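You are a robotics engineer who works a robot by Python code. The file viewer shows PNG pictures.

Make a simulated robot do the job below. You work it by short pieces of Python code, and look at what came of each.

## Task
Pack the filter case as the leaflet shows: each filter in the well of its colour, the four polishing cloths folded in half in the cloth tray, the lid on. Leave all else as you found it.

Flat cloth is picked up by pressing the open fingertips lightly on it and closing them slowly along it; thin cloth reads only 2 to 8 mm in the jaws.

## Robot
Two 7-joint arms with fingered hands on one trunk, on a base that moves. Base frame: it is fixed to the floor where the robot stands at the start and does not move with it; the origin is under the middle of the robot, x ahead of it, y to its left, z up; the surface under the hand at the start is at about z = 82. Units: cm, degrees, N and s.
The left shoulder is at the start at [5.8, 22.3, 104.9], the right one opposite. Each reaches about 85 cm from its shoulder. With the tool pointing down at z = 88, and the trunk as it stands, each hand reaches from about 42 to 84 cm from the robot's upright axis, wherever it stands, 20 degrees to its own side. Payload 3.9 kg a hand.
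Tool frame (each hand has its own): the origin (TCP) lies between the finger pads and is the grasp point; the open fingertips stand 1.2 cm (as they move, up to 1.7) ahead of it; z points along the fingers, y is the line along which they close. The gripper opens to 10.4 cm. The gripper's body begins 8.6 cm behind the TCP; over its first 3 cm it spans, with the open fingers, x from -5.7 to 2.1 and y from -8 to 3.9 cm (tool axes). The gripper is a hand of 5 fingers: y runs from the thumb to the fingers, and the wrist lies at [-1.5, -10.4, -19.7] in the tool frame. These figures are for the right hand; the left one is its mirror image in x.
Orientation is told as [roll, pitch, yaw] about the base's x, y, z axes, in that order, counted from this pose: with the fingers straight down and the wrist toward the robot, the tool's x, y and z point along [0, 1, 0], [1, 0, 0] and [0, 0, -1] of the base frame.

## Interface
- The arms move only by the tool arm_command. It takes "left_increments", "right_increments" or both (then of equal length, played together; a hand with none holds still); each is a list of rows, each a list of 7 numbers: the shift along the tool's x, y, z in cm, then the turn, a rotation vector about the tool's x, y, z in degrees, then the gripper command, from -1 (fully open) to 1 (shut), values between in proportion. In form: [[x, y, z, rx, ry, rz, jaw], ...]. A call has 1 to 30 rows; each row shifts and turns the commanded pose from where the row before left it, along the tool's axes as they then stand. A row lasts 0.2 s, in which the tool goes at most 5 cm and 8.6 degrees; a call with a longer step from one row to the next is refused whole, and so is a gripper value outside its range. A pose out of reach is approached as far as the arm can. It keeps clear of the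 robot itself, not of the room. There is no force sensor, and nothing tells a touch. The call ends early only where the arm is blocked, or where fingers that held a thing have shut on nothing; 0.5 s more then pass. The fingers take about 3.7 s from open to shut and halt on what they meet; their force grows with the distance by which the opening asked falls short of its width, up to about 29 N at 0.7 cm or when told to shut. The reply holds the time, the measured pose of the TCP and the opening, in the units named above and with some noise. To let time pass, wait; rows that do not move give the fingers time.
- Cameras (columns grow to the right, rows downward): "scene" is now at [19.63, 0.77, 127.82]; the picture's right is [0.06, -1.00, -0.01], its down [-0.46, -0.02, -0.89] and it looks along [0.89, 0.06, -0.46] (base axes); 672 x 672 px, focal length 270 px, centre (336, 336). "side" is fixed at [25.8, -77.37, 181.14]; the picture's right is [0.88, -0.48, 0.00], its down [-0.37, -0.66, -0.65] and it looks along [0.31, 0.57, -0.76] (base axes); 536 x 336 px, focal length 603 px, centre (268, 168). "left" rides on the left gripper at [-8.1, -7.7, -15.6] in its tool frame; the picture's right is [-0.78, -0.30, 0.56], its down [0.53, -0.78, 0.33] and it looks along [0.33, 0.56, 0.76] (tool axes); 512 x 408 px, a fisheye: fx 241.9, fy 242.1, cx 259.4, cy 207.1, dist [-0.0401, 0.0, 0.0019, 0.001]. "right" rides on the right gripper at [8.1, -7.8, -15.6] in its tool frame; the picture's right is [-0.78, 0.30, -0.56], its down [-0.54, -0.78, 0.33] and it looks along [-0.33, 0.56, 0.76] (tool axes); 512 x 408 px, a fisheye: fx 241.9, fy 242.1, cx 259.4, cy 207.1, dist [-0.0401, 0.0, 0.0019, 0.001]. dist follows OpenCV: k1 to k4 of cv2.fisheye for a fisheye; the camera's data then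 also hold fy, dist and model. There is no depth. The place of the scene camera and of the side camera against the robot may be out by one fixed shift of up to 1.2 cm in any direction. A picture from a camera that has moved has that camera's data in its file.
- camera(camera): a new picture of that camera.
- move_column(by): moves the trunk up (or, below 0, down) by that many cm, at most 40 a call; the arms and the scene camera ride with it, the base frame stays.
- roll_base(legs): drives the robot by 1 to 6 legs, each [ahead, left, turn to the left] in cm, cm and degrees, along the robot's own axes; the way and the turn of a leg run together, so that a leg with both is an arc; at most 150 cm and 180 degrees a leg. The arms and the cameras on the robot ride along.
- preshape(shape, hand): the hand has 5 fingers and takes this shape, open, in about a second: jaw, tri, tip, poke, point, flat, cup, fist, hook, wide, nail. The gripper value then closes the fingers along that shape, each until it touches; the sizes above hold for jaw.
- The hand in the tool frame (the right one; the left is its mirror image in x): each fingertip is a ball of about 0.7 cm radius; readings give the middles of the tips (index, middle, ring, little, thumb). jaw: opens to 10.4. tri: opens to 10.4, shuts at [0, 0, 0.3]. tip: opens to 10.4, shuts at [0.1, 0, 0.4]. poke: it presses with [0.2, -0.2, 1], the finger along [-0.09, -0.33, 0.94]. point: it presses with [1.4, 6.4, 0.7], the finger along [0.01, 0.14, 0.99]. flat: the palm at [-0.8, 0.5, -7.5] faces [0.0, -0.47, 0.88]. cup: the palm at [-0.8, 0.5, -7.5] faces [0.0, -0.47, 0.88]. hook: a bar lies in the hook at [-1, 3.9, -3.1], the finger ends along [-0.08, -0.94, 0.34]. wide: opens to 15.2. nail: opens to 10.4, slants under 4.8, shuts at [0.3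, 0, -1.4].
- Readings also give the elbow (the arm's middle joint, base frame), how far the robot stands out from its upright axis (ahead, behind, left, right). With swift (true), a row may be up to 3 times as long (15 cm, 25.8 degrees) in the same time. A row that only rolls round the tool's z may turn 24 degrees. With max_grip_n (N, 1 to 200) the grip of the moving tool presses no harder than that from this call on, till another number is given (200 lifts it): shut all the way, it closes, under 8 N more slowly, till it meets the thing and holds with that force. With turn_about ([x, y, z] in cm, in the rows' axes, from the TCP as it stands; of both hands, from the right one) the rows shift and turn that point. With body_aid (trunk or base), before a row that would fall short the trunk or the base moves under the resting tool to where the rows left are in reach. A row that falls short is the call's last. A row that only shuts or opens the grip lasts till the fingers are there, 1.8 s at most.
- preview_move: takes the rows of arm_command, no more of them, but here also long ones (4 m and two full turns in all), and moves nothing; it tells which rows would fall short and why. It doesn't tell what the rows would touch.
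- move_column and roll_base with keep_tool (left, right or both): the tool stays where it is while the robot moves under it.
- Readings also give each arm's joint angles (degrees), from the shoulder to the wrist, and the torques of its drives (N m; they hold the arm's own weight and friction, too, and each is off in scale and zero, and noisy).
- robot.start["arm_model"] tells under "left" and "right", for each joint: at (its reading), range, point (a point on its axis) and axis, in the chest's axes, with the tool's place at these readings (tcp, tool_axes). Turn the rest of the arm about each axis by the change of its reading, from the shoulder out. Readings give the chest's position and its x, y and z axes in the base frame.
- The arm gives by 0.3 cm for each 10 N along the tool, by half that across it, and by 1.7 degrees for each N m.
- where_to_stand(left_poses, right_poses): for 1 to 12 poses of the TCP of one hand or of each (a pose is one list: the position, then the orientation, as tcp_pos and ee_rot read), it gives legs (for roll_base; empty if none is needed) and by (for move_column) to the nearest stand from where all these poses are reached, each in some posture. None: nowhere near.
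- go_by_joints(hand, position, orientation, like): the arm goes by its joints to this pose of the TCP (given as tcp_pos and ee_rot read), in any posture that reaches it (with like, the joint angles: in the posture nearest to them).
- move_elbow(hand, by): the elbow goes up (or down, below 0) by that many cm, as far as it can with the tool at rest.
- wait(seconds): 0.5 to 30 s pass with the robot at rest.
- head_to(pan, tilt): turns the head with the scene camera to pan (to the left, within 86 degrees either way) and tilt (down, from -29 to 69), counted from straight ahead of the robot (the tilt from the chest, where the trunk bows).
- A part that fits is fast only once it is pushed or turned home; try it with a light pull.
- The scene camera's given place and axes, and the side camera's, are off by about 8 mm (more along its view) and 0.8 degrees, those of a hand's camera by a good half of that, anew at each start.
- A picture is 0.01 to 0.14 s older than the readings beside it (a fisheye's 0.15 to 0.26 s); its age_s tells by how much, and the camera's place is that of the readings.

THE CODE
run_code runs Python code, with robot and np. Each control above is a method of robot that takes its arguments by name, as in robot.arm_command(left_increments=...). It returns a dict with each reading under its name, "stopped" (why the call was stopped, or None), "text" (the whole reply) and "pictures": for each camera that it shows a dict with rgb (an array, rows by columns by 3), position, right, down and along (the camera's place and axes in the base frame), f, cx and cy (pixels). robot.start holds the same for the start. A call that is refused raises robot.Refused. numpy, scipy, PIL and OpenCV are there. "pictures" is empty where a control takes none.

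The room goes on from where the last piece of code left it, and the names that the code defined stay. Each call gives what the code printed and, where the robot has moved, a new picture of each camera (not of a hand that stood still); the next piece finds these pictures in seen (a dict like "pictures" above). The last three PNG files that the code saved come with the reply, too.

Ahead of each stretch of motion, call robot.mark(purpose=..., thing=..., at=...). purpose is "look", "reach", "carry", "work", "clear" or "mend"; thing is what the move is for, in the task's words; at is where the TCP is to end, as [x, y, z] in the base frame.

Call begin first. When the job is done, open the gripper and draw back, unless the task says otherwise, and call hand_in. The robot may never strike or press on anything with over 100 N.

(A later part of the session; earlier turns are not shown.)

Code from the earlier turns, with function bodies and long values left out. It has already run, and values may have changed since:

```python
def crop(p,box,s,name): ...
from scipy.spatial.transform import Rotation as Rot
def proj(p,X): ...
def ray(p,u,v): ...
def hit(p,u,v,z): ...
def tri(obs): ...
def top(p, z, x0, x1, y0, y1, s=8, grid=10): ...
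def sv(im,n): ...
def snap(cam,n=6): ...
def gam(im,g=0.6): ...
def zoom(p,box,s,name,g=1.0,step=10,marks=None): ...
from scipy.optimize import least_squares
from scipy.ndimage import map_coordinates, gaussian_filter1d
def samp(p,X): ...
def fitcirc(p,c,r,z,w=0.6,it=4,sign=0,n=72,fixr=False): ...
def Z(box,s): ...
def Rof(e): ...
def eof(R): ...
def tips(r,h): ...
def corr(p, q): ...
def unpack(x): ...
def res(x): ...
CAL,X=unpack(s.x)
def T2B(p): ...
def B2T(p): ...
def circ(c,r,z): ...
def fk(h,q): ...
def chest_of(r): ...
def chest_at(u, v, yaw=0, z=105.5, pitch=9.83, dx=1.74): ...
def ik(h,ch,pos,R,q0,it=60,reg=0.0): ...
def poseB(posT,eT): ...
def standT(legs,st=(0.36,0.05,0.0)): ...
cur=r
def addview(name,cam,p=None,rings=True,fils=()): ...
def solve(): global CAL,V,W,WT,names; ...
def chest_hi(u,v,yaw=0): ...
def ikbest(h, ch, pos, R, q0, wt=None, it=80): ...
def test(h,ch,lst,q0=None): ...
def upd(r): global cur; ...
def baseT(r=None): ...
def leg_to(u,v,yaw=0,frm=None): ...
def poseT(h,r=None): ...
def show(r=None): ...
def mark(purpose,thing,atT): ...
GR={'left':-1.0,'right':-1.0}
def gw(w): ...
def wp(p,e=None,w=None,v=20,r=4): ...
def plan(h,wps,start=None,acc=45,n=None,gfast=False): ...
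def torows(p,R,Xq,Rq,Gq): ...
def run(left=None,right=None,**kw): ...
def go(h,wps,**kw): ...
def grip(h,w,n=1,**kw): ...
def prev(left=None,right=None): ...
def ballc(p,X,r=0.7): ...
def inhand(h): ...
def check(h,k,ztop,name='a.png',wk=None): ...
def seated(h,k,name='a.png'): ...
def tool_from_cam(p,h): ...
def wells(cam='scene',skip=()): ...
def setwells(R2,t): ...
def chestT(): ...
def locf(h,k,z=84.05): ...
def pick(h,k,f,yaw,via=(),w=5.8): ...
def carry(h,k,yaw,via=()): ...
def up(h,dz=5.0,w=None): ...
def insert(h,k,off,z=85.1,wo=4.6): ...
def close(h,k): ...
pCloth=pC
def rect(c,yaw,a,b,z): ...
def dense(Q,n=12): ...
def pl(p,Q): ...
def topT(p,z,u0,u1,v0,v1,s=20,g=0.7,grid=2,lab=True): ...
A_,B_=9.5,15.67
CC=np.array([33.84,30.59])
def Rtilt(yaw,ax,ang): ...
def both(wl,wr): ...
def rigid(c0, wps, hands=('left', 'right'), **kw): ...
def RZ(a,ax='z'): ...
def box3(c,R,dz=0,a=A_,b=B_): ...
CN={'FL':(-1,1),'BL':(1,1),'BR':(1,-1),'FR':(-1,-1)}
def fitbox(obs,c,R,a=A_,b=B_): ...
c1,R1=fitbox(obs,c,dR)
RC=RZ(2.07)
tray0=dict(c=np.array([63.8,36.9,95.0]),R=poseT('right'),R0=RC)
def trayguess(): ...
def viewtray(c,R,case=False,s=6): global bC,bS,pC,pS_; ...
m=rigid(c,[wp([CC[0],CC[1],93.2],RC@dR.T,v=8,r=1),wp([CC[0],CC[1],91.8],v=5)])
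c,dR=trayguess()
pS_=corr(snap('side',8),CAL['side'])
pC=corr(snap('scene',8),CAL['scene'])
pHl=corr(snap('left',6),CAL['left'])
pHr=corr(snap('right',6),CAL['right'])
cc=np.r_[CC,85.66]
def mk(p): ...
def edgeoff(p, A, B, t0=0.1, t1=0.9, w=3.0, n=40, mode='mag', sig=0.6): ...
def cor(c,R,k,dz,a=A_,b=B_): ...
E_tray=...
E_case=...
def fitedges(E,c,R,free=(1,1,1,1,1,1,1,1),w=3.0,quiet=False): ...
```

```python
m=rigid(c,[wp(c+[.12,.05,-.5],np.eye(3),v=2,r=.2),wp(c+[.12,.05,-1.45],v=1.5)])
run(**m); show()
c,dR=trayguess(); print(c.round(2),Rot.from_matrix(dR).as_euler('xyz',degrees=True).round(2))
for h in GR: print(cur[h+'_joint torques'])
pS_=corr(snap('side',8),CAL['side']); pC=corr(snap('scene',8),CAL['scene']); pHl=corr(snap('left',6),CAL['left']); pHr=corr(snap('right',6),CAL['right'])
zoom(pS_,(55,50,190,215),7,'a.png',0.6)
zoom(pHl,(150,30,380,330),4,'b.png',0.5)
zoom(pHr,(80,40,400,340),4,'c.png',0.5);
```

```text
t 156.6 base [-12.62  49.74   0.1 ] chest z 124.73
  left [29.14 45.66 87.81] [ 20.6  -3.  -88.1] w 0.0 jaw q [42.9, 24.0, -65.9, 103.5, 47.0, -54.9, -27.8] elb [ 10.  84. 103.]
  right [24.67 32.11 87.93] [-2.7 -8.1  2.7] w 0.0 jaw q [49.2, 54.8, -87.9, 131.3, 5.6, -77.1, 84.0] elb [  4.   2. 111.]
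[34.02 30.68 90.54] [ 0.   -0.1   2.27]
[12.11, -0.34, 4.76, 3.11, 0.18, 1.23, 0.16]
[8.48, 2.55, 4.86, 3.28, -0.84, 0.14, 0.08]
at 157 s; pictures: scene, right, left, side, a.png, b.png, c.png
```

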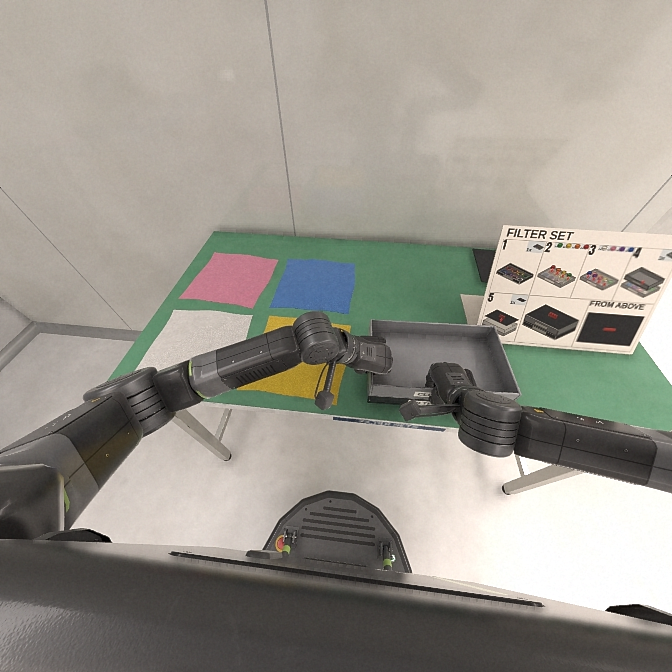

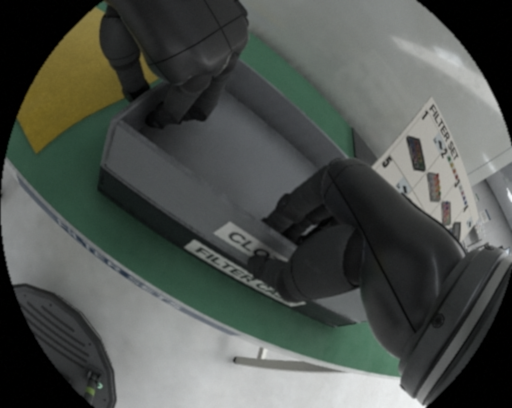

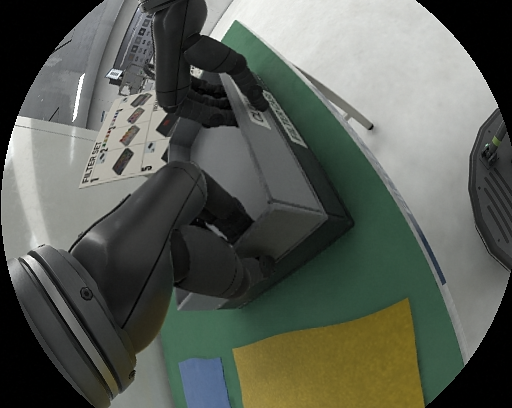

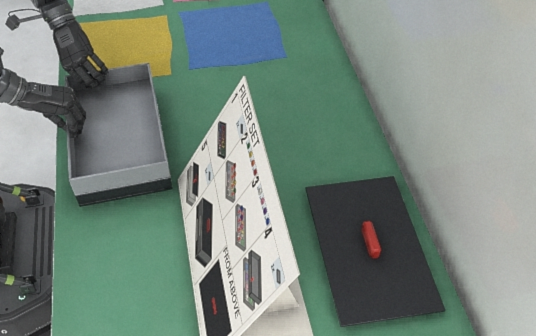

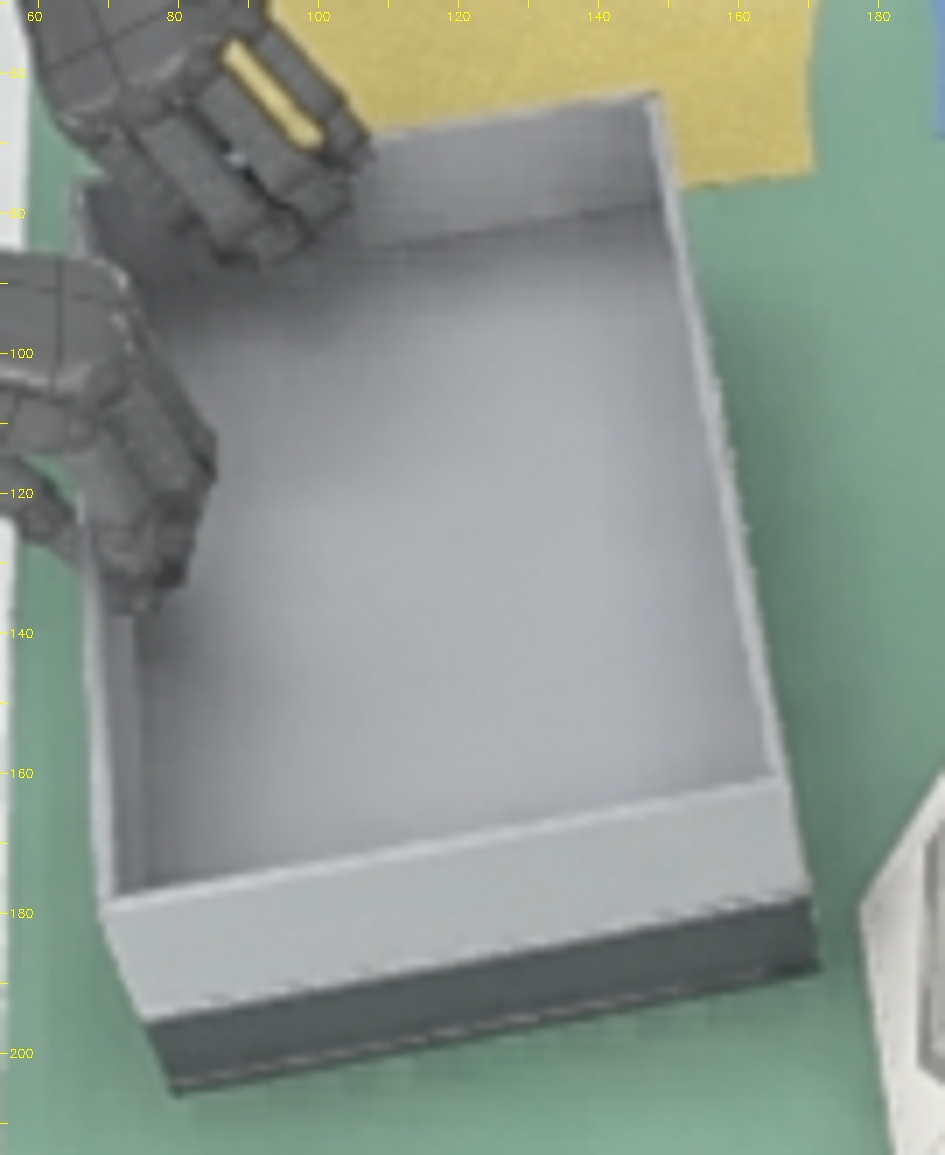

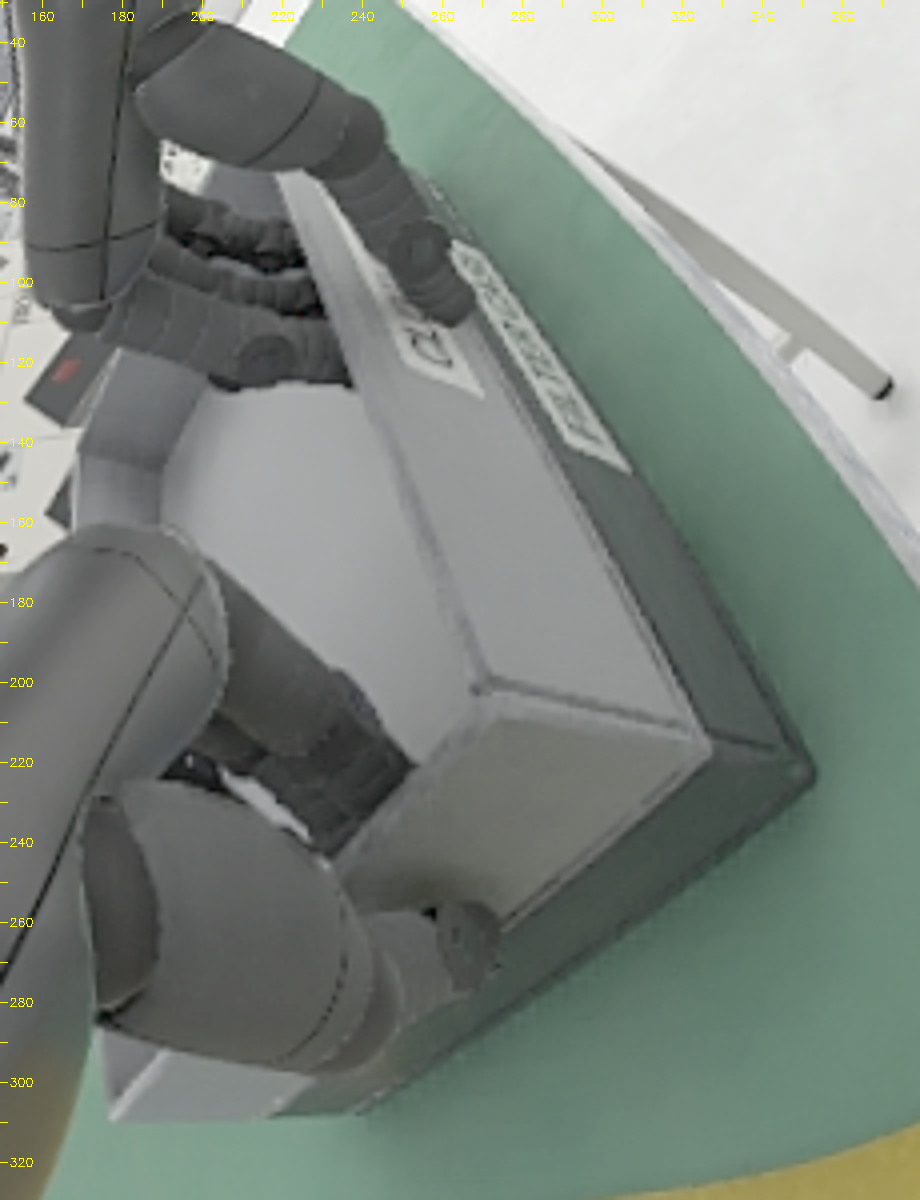

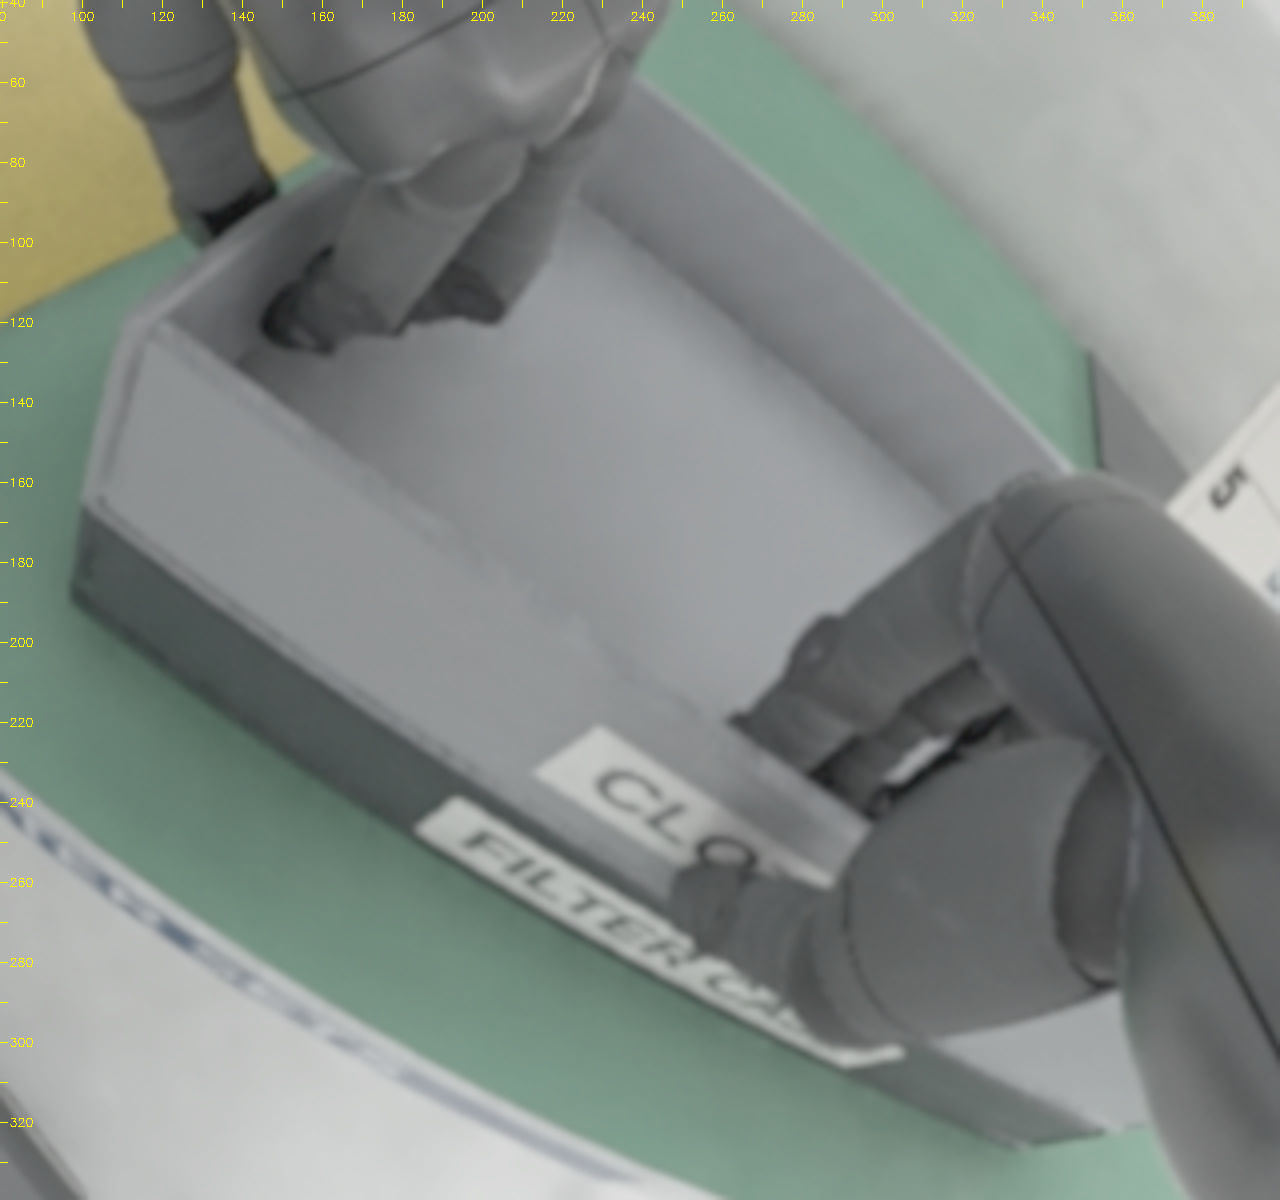

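```python
mark('clear','cloth tray',[26,33,96])
run(left=[[0,0,0,0,0,0,gw(2.6)]],right=[[0,0,0,0,0,0,gw(2.6)]]); show()
pS_=corr(snap('side',8),CAL['side'])
zoom(pS_,(55,50,190,215),5,'a.png',0.6)
im=topT(pCloth,82.1,19,81,48,111,s=16,g=.9,grid=5); sv(im,'b.png')
# the hand camera's housing, in its tool frame
p=corr(snap('scene',4),CAL['scene']); ims=[]
for h,sx in (('left',-1),('right',1)):
    tp,R=poseT(h); c_=tp+R@[sx*8.1,-7.7,-15.6]; uv=proj(p,T2B(c_)).astype(int)
    ims.append(zoom(p,(uv[0]-40,uv[1]-40,uv[0]+40,uv[1]+40),7,None,0.7,marks=[ballc(p,T2B(c_),2.5),proj(p,T2B(c_))]))
sv(np.hstack(ims),'c.png')
```

```text
t 158.3 base [-12.62  49.74   0.1 ] chest z 124.72
  left [29.17 45.69 87.61] [ 20.5  -2.9 -88.1] w 2.48 jaw q [42.8, 23.9, -66.0, 103.2, 47.0, -54.7, -28.0] elb [ 10.  84. 103.]
  right [24.6  32.12 87.83] [-2.6 -8.1  2.2] w 2.54 jaw q [49.0, 54.5, -87.8, 131.2, 5.4, -77.5, 84.4] elb [  4.   2. 111.]
at 158 s; pictures: scene, right, left, side, a.png, b.png, c.png
```

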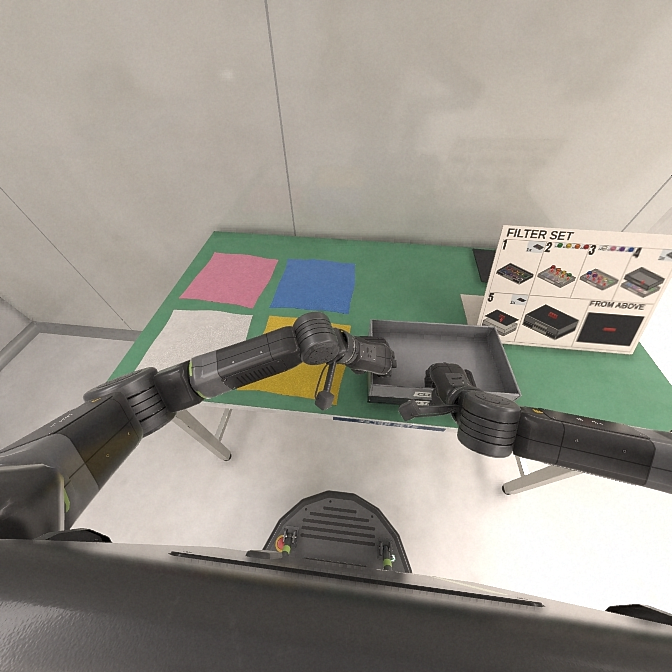

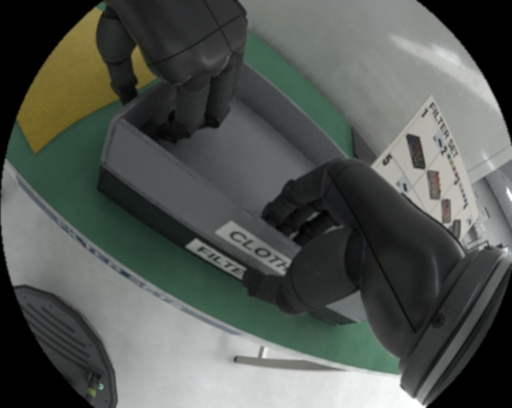

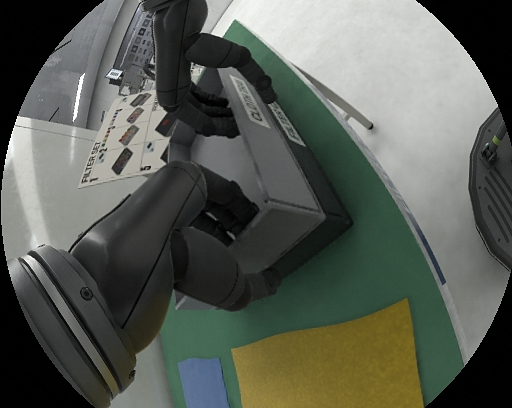

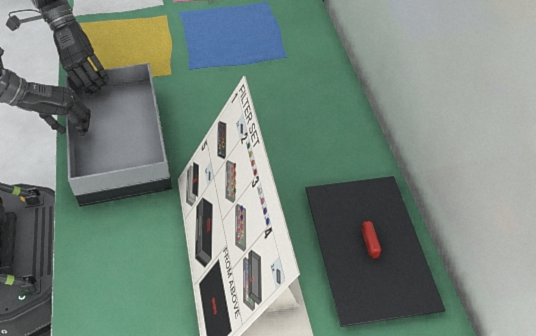

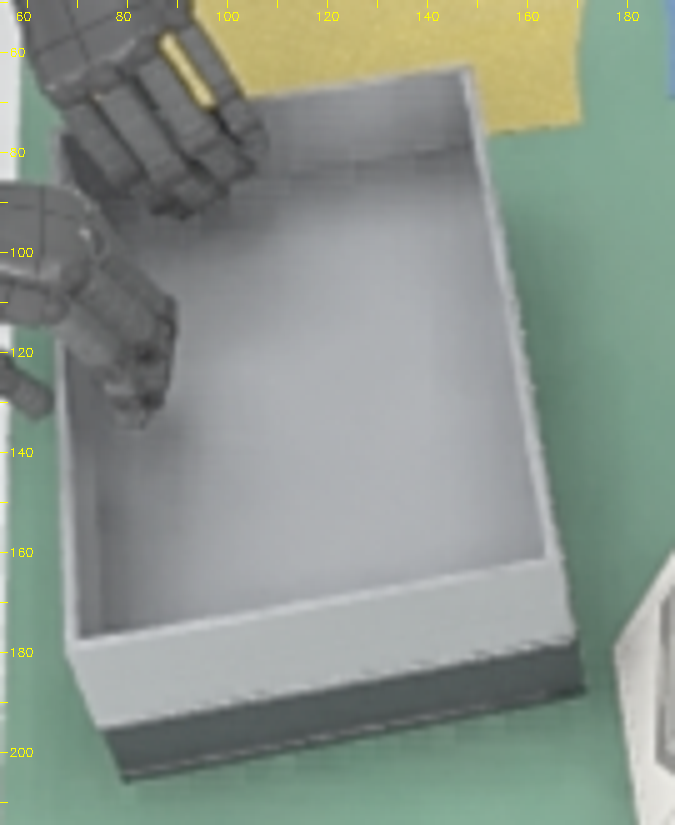

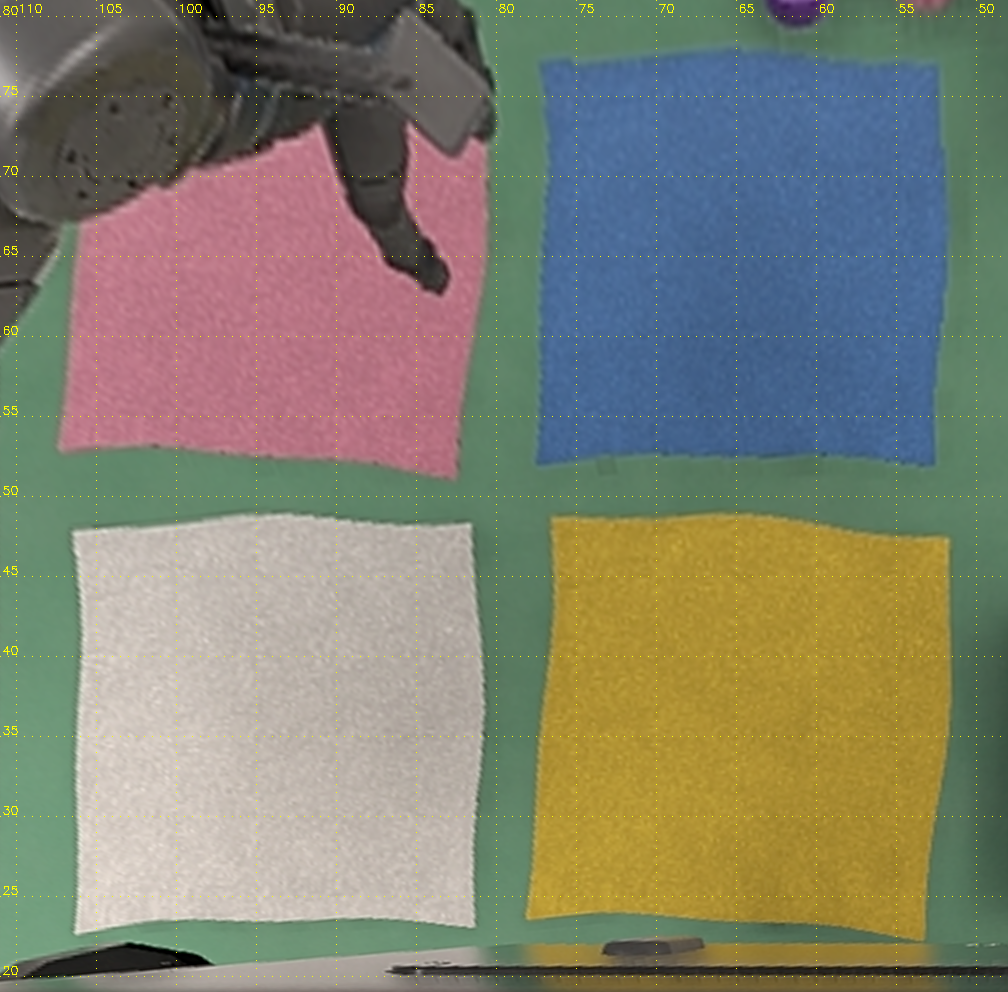

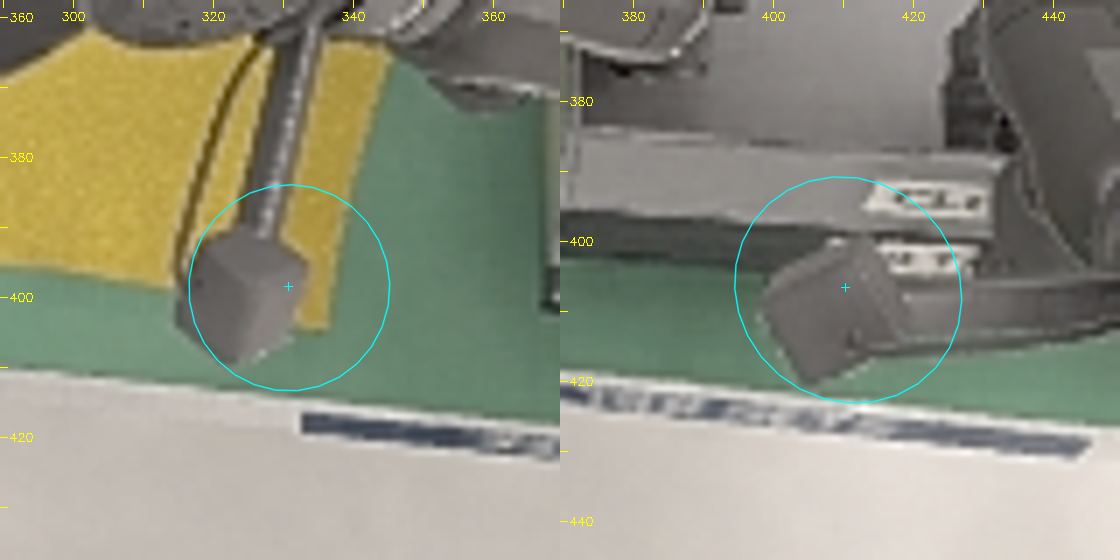

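```python
def clothgrips(mL,mR,half=10.5,toe=5,pitch=-0.9):
    mL=np.array(mL,float);mR=np.array(mR,float); c=(mL+mR)/2; d=(mL-mR)/np.linalg.norm(mL-mR); yaw=-np.degrees(np.arctan2(d[0],d[1]))
    return dict(c=c,yaw=yaw,left=(c+half*d,Rof([0,pitch,yaw-toe])),right=(c-half*d,Rof([0,pitch,yaw+toe])))
G=clothgrips([36.2,77.2],[34.85,51.95]); print(G['c'],G['yaw'],G['left'][0],G['right'][0])
mark('reach','yellow polishing cloth',[*G['right'][0],83.1])
pl_,Rl=poseT('left'); pr_,Rr=poseT('right')
ll_,rr_=both([wp(pl_+[0,0,4.5],Rl,v=10,r=1),wp(pl_+[2,8,9],RZ(20)@Rl,r=5),wp([*G['left'][0],93],G['left'][1])],
             [wp(pr_+[0,0,4.5],Rr,v=10,r=1),wp(pr_+[2,3,8.5],r=5),wp([*G['right'][0],95],G['right'][1])])
print(len(ll_)); prev(left=ll_,right=rr_)
# least distance between the two hand cameras on the way
def trace(h,rows):
    p,R=poseT(h); o=[]
    for r_ in rows:
        p=p+R@np.array(r_[:3]); R=R@Rot.from_rotvec(r_[3:6],degrees=True).as_matrix(); o.append((p,R))
    return o
def camgap(ll_,rr_):
    n=max(len(ll_),len(rr_)); z=[[0]*7]
    a=trace('left',ll_+z*(n-len(ll_))); b=trace('right',rr_+z*(n-len(rr_)))
    return np.array([np.linalg.norm(p+R@[-8.4,-8.2,-16.3]-q-Q@[8.4,-8.2,-16.3]) for (p,R),(q,Q) in zip(a,b)]).round(1)
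print(camgap(ll_,rr_))
```

```text
[35.525 64.575] -3.060424807289355 [36.08558548 75.06002475] [34.96441452 54.08997525]
16
every row is in reach
left fingertips at the last pose, as now bent (base frame): [[58.3, 59.5, 92.6], [59.0, 61.1, 92.6], [59.8, 62.6, 93.0], [60.6, 63.9, 94.2], [54.8, 61.9, 92.7]]
right fingertips at the last pose, as now bent (base frame): [[51.5, 41.5, 94.5], [51.0, 39.8, 94.5], [50.7, 38.1, 94.9], [50.5, 36.7, 96.1], [47.3, 41.9, 94.6]]
[13.5 13.4 13.5 14.3 14.5 14.2 12.9 11.7 10.5  9.3  8.2  7.2  6.3  6.
  6.   6.1]
at 158 s; pictures: scene, side
```

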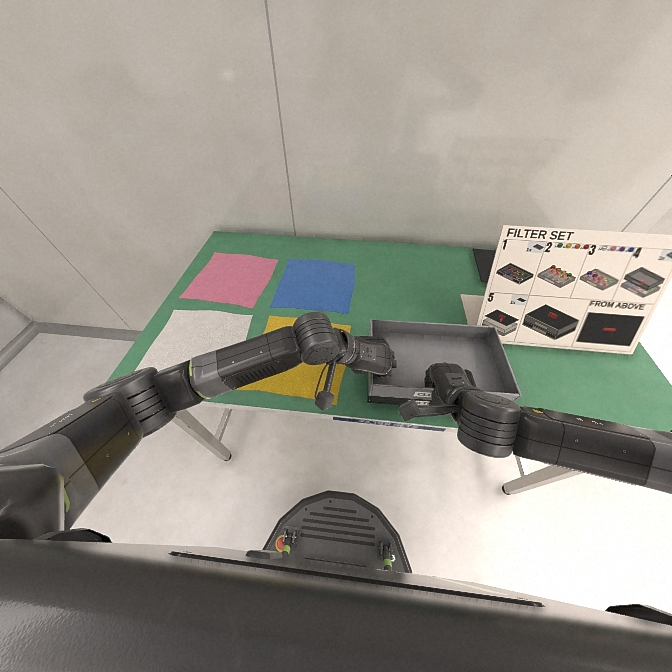

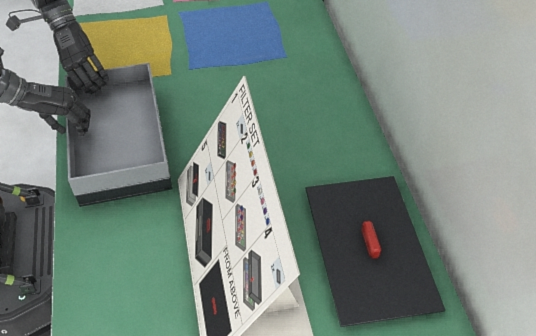

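```python
run(left=ll_,right=rr_); show()
upd(robot.preshape(shape='tri',hand='left')); upd(robot.preshape(shape='tri',hand='right')); GR.update(left=-1.0,right=-1.0)
ll_,rr_=both([wp([*G['left'][0],83.65],G['left'][1],w=6.0,v=8)],[wp([*G['right'][0],83.65],G['right'][1],w=6.0,v=8)])
print(len(ll_)); run(left=ll_,right=rr_); show()
def tipz():
    for h in ['left','right']: print('  ',h,'tips',B2T(tips(cur,h))[[0,1,4]].round(2).tolist(),'tq',cur[h+'_joint torques'])
tipz()
```

```text
t 162.8 base [-12.62  49.74   0.1 ] chest z 124.57
  left [36.12 74.96 92.94] [ 0.1 -1.  -8.3] w 2.45 jaw q [31.4, 46.7, -34.6, 110.2, 37.1, -72.9, 31.6] elb [  2.  95. 106.]
  right [34.98 54.09 94.89] [-0.1 -0.9  2. ] w 2.54 jaw q [64.8, 12.3, -78.8, 98.1, 28.6, -90.4, 76.8] elb [ 18.  23. 111.]
8
t 167.5 base [-12.62  49.74   0.1 ] chest z 124.63
  left [36.07 75.05 83.66] [-0.1 -0.9 -7.8] w 5.88 tri q [23.8, 43.1, -37.4, 101.1, 29.4, -60.3, 30.9] elb [ -0.  94. 103.]
  right [34.84 54.12 83.59] [-0.2 -0.9  2. ] w 6.02 tri q [56.2, 11.3, -86.1, 87.9, 19.3, -77.6, 80.5] elb [ 16.  23. 107.]
   left tips [[39.58, 73.67, 83.36], [39.78, 75.44, 83.33], [32.34, 75.51, 83.3]] tq [11.27, 6.01, 4.92, 3.24, -0.32, 0.89, -0.01]
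   right tips [[38.46, 55.2, 83.21], [38.55, 53.31, 83.24], [31.01, 53.9, 83.24]] tq [14.05, -3.16, 5.42, 3.21, -0.65, 0.16, -0.03]
at 168 s; pictures: scene, right, left, side
```

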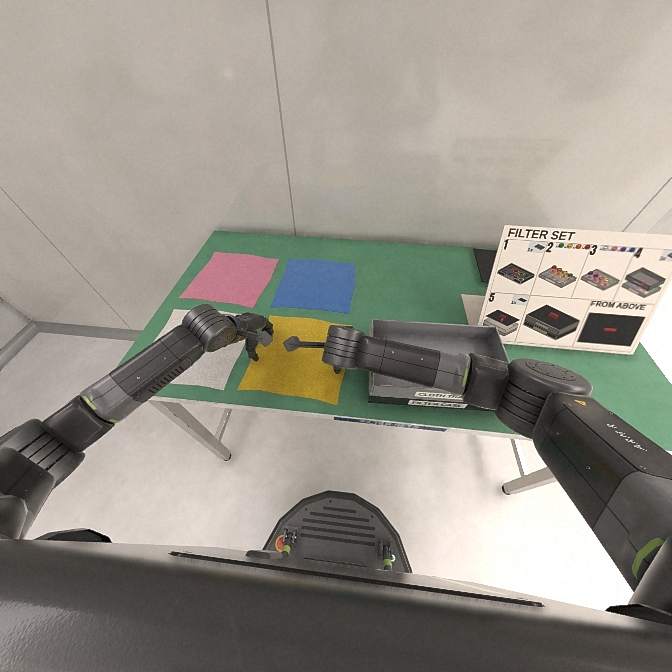

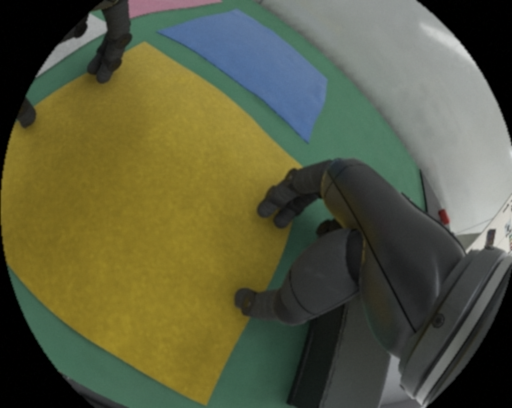

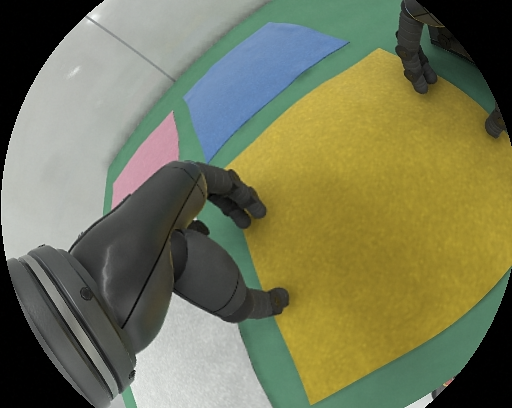

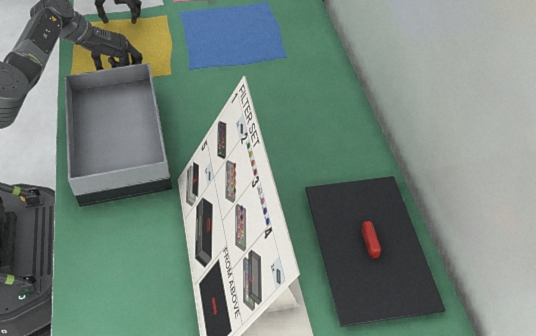

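```python
def shift(dl,dr,n=3,g=None):
    out={}
    for h,d in (('left',dl),('right',dr)):
        p,R=poseT(h); out[h]=[[*map(float,R.T@np.array(d,float)/n),0,0,0,GR[h] if g is None else g]]*n
    return out
mark('work','yellow polishing cloth',[*G['right'][0],83.0])
run(**shift([0,0,-.7],[.1,0,-.63])); show(); tipz()
```

```text
t 168.5 base [-12.62  49.74   0.1 ] chest z 124.64
  left [36.07 75.06 83.24] [ 0.  -0.9 -7.8] w 5.88 tri q [23.6, 42.8, -37.5, 100.4, 29.1, -59.7, 30.7] elb [ -0.  94. 102.]
  right [34.95 54.13 83.3 ] [-0.1 -0.7  2. ] w 6.08 tri q [55.9, 11.1, -86.0, 87.0, 19.3, -76.9, 80.3] elb [ 16.  23. 106.]
   left tips [[39.58, 73.68, 82.94], [39.78, 75.45, 82.91], [32.38, 75.73, 82.9]] tq [10.14, 5.84, 3.85, 2.04, 0.04, 0.56, 0.03]
   right tips [[38.56, 55.21, 82.91], [38.65, 53.32, 82.94], [31.11, 53.91, 82.96]] tq [12.24, -2.61, 4.01, 1.86, -0.21, 0.15, -0.15]
at 169 s; pictures: scene, left, side
```

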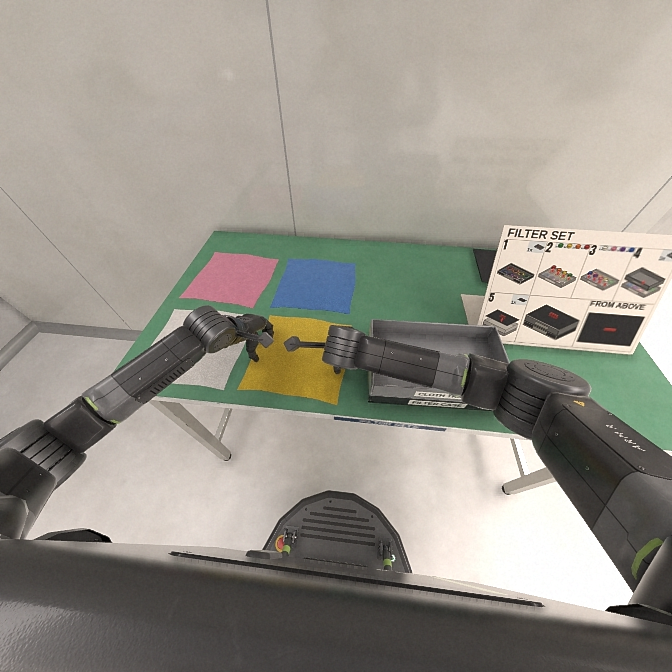

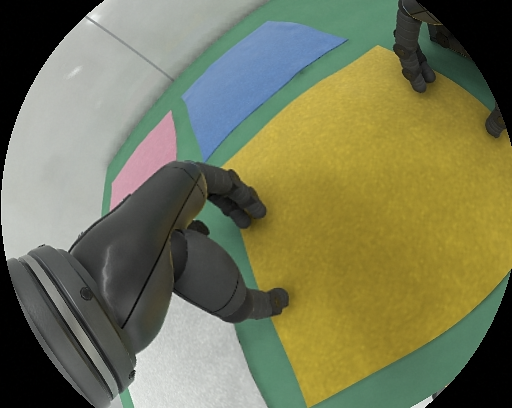

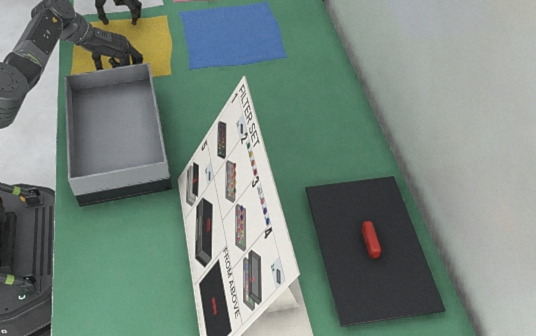

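```python
rows=[[0,0,0,0,0,0,gw(w)] for w in np.linspace(6,0,11)[1:]]+[[0,0,0,0,0,0,1.0]]*2
run(left=rows,right=rows,max_grip_n=20); show(); tipz()
ims=[]
for h in ['left','right']:
    p=corr(snap(h,3),CAL[h]); ims.append(zoom(p,(100,40,500,400) if h=='left' else (12,40,412,400),2,None,0.7))
sv(np.hstack(ims),'a.png')
```

```text
STOPPED stopped in row 1 (left hand): the held thing left the tool; the commanded pose is now the measured one
time_s: 170.0
left_tcp_pos: [56.78, 60.93, 83.28]
left_ee_rot: [-0.1, -0.9, -25.0]
left_width: 5.91
left_shape: tri
left_fingertips: [[-0.96, 3.36, 0.41], [0.87, 3.39, 0.37], [2.38, -0.71, -5.67], [3.62, -0.77, -6.18], [-0.01, -4.12, 0.27]]
left_joint angles: [23.9, 42.7, -37.5, 100.4, 29.2, -59.9, 30.7]
left_joint torques: [10.96, 6.04, 4.91, 2.84, -0.4, 0.8, 0.06]
left_elbow: [27.4, 89.4, 102.5]
right_tcp_pos: [49.65, 41.28, 83.34]
right_ee_rot: [-0.2, -0.8, -15.2]
right_width: 6.2
right_shape: tri
right_fingertips: [[0.91, 3.38, 0.41], [-0.82, 3.55, 0.38], [-2.44, -0.61, -5.56], [-3.6, -0.7
t 170.0 base [-12.62  49.74   0.1 ] chest z 124.62
  left [36.22 75.   83.28] [-0.1 -0.9 -7.8] w 5.91 tri q [23.9, 42.7, -37.5, 100.4, 29.2, -59.9, 30.7] elb [ -0.  94. 102.]
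  right [35.22 54.12 83.34] [-0.2 -0.8  2. ] w 6.2 tri q [56.1, 11.0, -85.9, 86.8, 19.3, -76.8, 80.1] elb [ 16.  23. 106.]
   left tips [[39.43, 73.59, 82.92], [39.71, 75.4, 82.96], [32.15, 75.54, 82.95]] tq [10.96, 6.04, 4.91, 2.84, -0.4, 0.8, 0.06]
   right tips [[38.57, 55.14, 82.97], [38.8, 53.42, 83.01], [30.8, 53.9, 82.95]] tq [13.59, -3.3, 4.97, 3.1, -0.66, 0.16, 0.0]
at 170 s; pictures: scene, side, a.png
```

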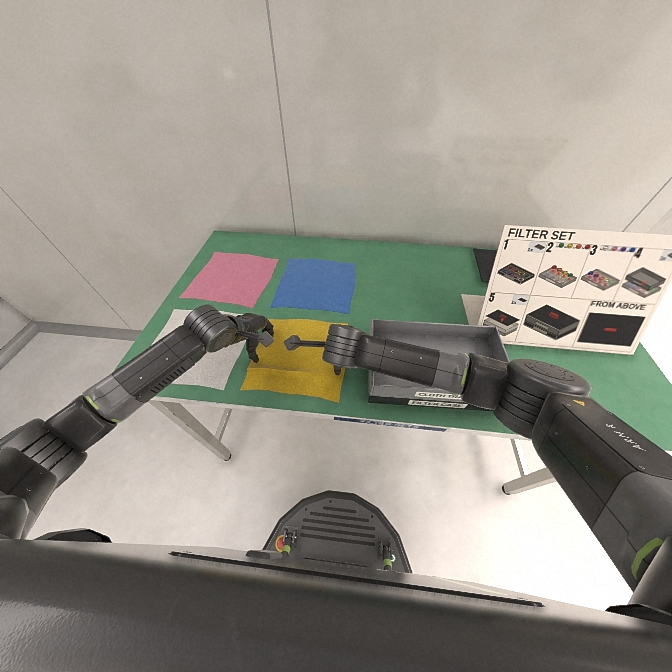

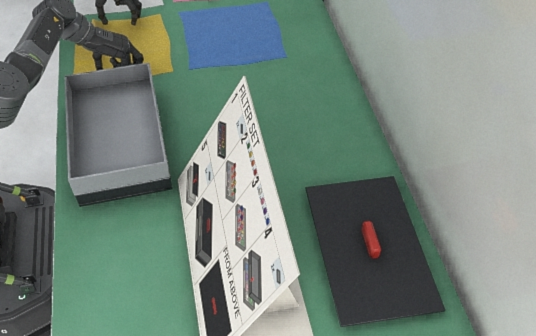

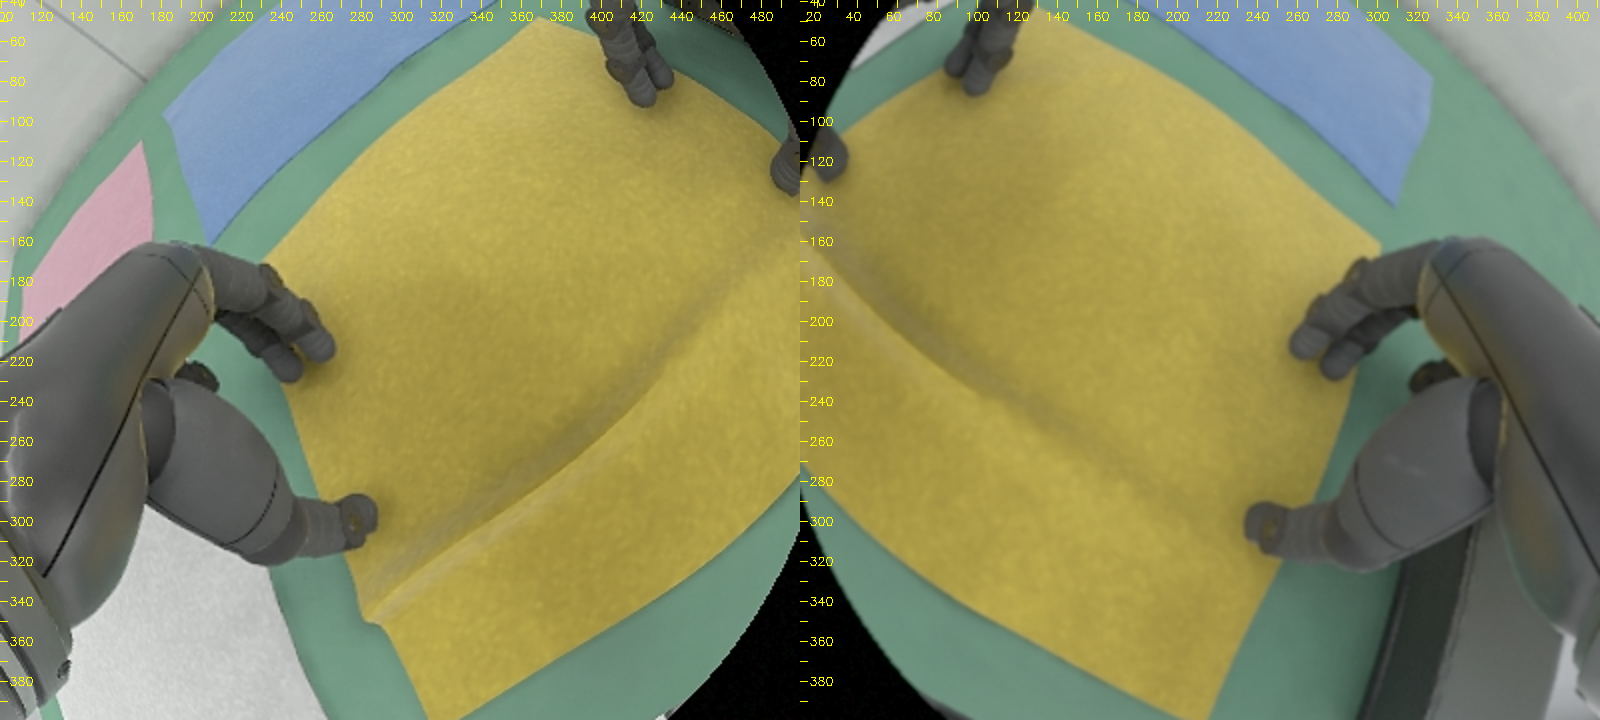

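```python
print(cur['text'][:1500])
GR.update(left=gw(5.4),right=gw(5.4))
pHl=corr(snap('left',3),CAL['left']); pHr=corr(snap('right',3),CAL['right']); pC=corr(snap('scene',4),CAL['scene'])
sv(np.hstack([topT(pHl,82.15,19,53,48,82,s=20,g=.9,grid=2),topT(pHr,82.15,19,53,48,82,s=20,g=.9,grid=2)]),'a.png')
sv(topT(pC,82.15,19,53,48,82,s=24,g=.9,grid=2),'b.png')
```

```text
time_s: 170.0
left_tcp_pos: [56.78, 60.93, 83.28]
left_ee_rot: [-0.1, -0.9, -25.0]
left_width: 5.91
left_shape: tri
left_fingertips: [[-0.96, 3.36, 0.41], [0.87, 3.39, 0.37], [2.38, -0.71, -5.67], [3.62, -0.77, -6.18], [-0.01, -4.12, 0.27]]
left_joint angles: [23.9, 42.7, -37.5, 100.4, 29.2, -59.9, 30.7]
left_joint torques: [10.96, 6.04, 4.91, 2.84, -0.4, 0.8, 0.06]
left_elbow: [27.4, 89.4, 102.5]
right_tcp_pos: [49.65, 41.28, 83.34]
right_ee_rot: [-0.2, -0.8, -15.2]
right_width: 6.2
right_shape: tri
right_fingertips: [[0.91, 3.38, 0.41], [-0.82, 3.55, 0.38], [-2.44, -0.61, -5.56], [-3.6, -0.79, -6.21], [-0.06, -4.43, 0.33]]
right_joint angles: [56.1, 11.0, -85.9, 86.8, 19.3, -76.8, 80.1]
right_joint torques: [13.59, -3.3, 4.97, 3.1, -0.66, 0.16, 0.0]
right_elbow: [21.8, 17.7, 106.5]
left joints allow a turn about the tool's z of: [180.0, -200.0]
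right joints allow a turn about the tool's z of: [80.0, -60.0]
trunk travel left (down, up): [-36.1, 3.1]
robot x, y, heading: [2.65, 51.25, -17.1]
stands out: [56.0, 33.0, 52.0, 33.0]
chest position: [0.13, 52.37, 124.62]
chest axes: [[0.9564, -0.292, -0.0055], [0.292, 0.9564, -0.0014], [0.0057, -0.0003, 1.0]]
head pan, tilt: [6.0, 51.9]
stopped in row 1 (left hand): the held thing left the tool; the commanded pose is now the measured one
at 170 s; pictures: a.png, b.png
```

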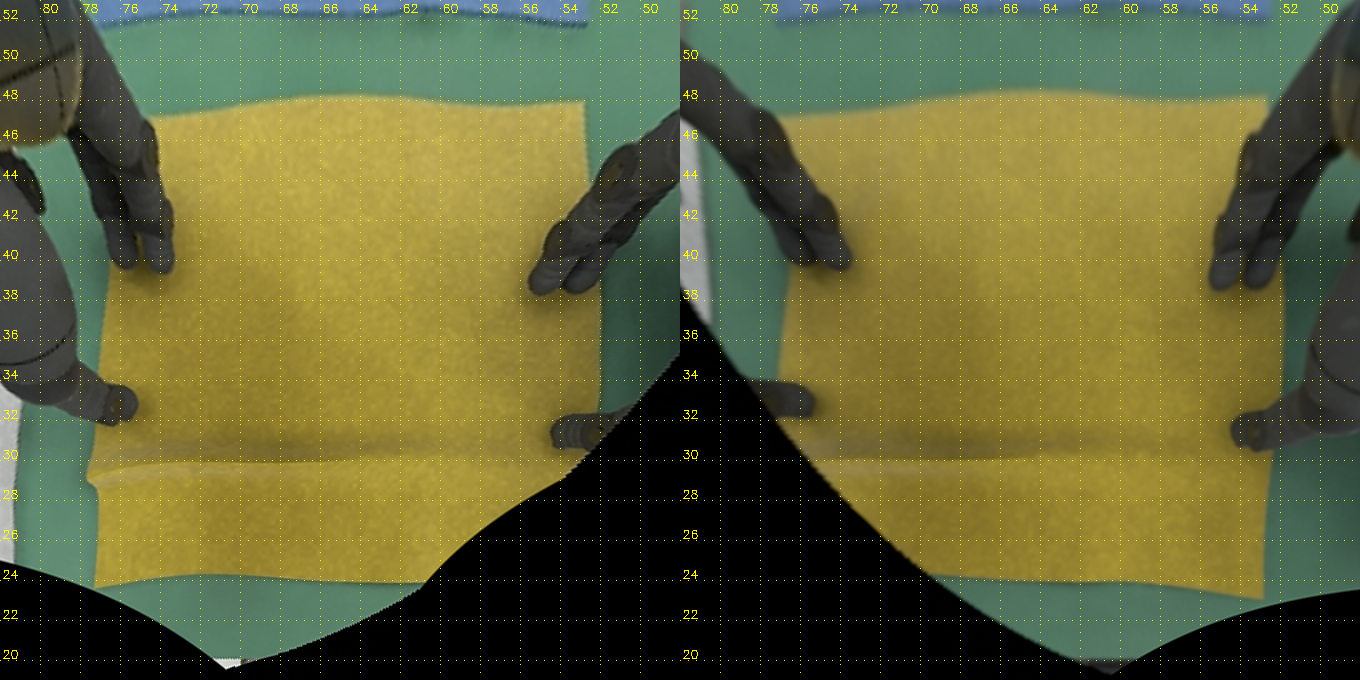

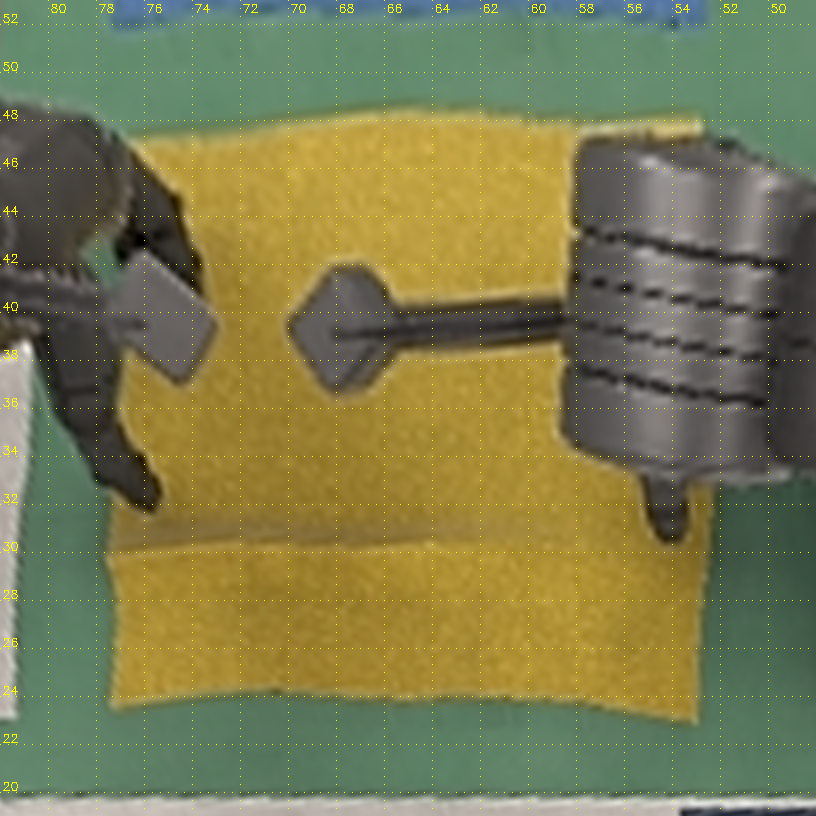

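```python
mark('mend','yellow polishing cloth',[35.5,54.3,83.2])
GR.update(left=gw(6.0),right=gw(6.1))
pl_,Rl=poseT('left'); pr_,Rr=poseT('right')
tL=np.array([34.85,75.05]); tR=np.array([35.55,54.25])
Rl2=Rof([0,-.9,-4]); Rr2=Rof([0,-.9,6])
ll_,rr_=both([wp(pl_+[0,0,.8],Rl,v=4,r=0),wp([*tL,84.1],Rl2,w=5.0,v=2,r=0),wp([*tL,83.7],v=2)],[wp(pr_+[0,0,.8],Rr,v=4,r=0),wp([*tR,84.1],Rr2,w=5.0,v=2,r=0),wp([*tR,83.7],v=2)])
print(len(ll_)); run(left=ll_,right=rr_); show(); tipz(); print(cur['left_fingertips'],cur['right_fingertips'])
```

```text
9
t 172.4 base [-12.62  49.74   0.1 ] chest z 124.63
  left [34.79 75.03 83.71] [ 0.  -0.9 -3.9] w 4.85 tri q [21.2, 43.0, -36.2, 104.5, 25.2, -63.2, 36.4] elb [ -1.  94. 102.]
  right [35.49 54.26 83.71] [-0.  -1.   5.6] w 4.81 tri q [56.6, 11.9, -85.7, 87.3, 20.3, -74.2, 76.8] elb [ 16.  23. 107.]
   left tips [[37.98, 73.86, 83.32], [38.03, 75.81, 83.39], [31.44, 75.24, 83.33]] tq [11.33, 6.56, 4.69, 2.83, -0.29, 0.75, 0.02]
   right tips [[38.54, 55.44, 83.4], [38.79, 53.66, 83.45], [32.22, 53.88, 83.28]] tq [13.92, -3.21, 5.51, 2.76, -0.65, 0.1, -0.02]
[[-0.95, 3.26, 0.44], [1.0, 3.18, 0.37], [2.38, -0.71, -5.67], [3.62, -0.77, -6.18], [-0.02, -3.36, 0.33]] [[0.88, 3.14, 0.36], [-0.92, 3.22, 0.32], [-2.44, -0.61, -5.56], [-3.6, -0.79, -6.21], [-0.06, -3.3, 0.37]]
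at 172 s; pictures: scene, right, left, side
```

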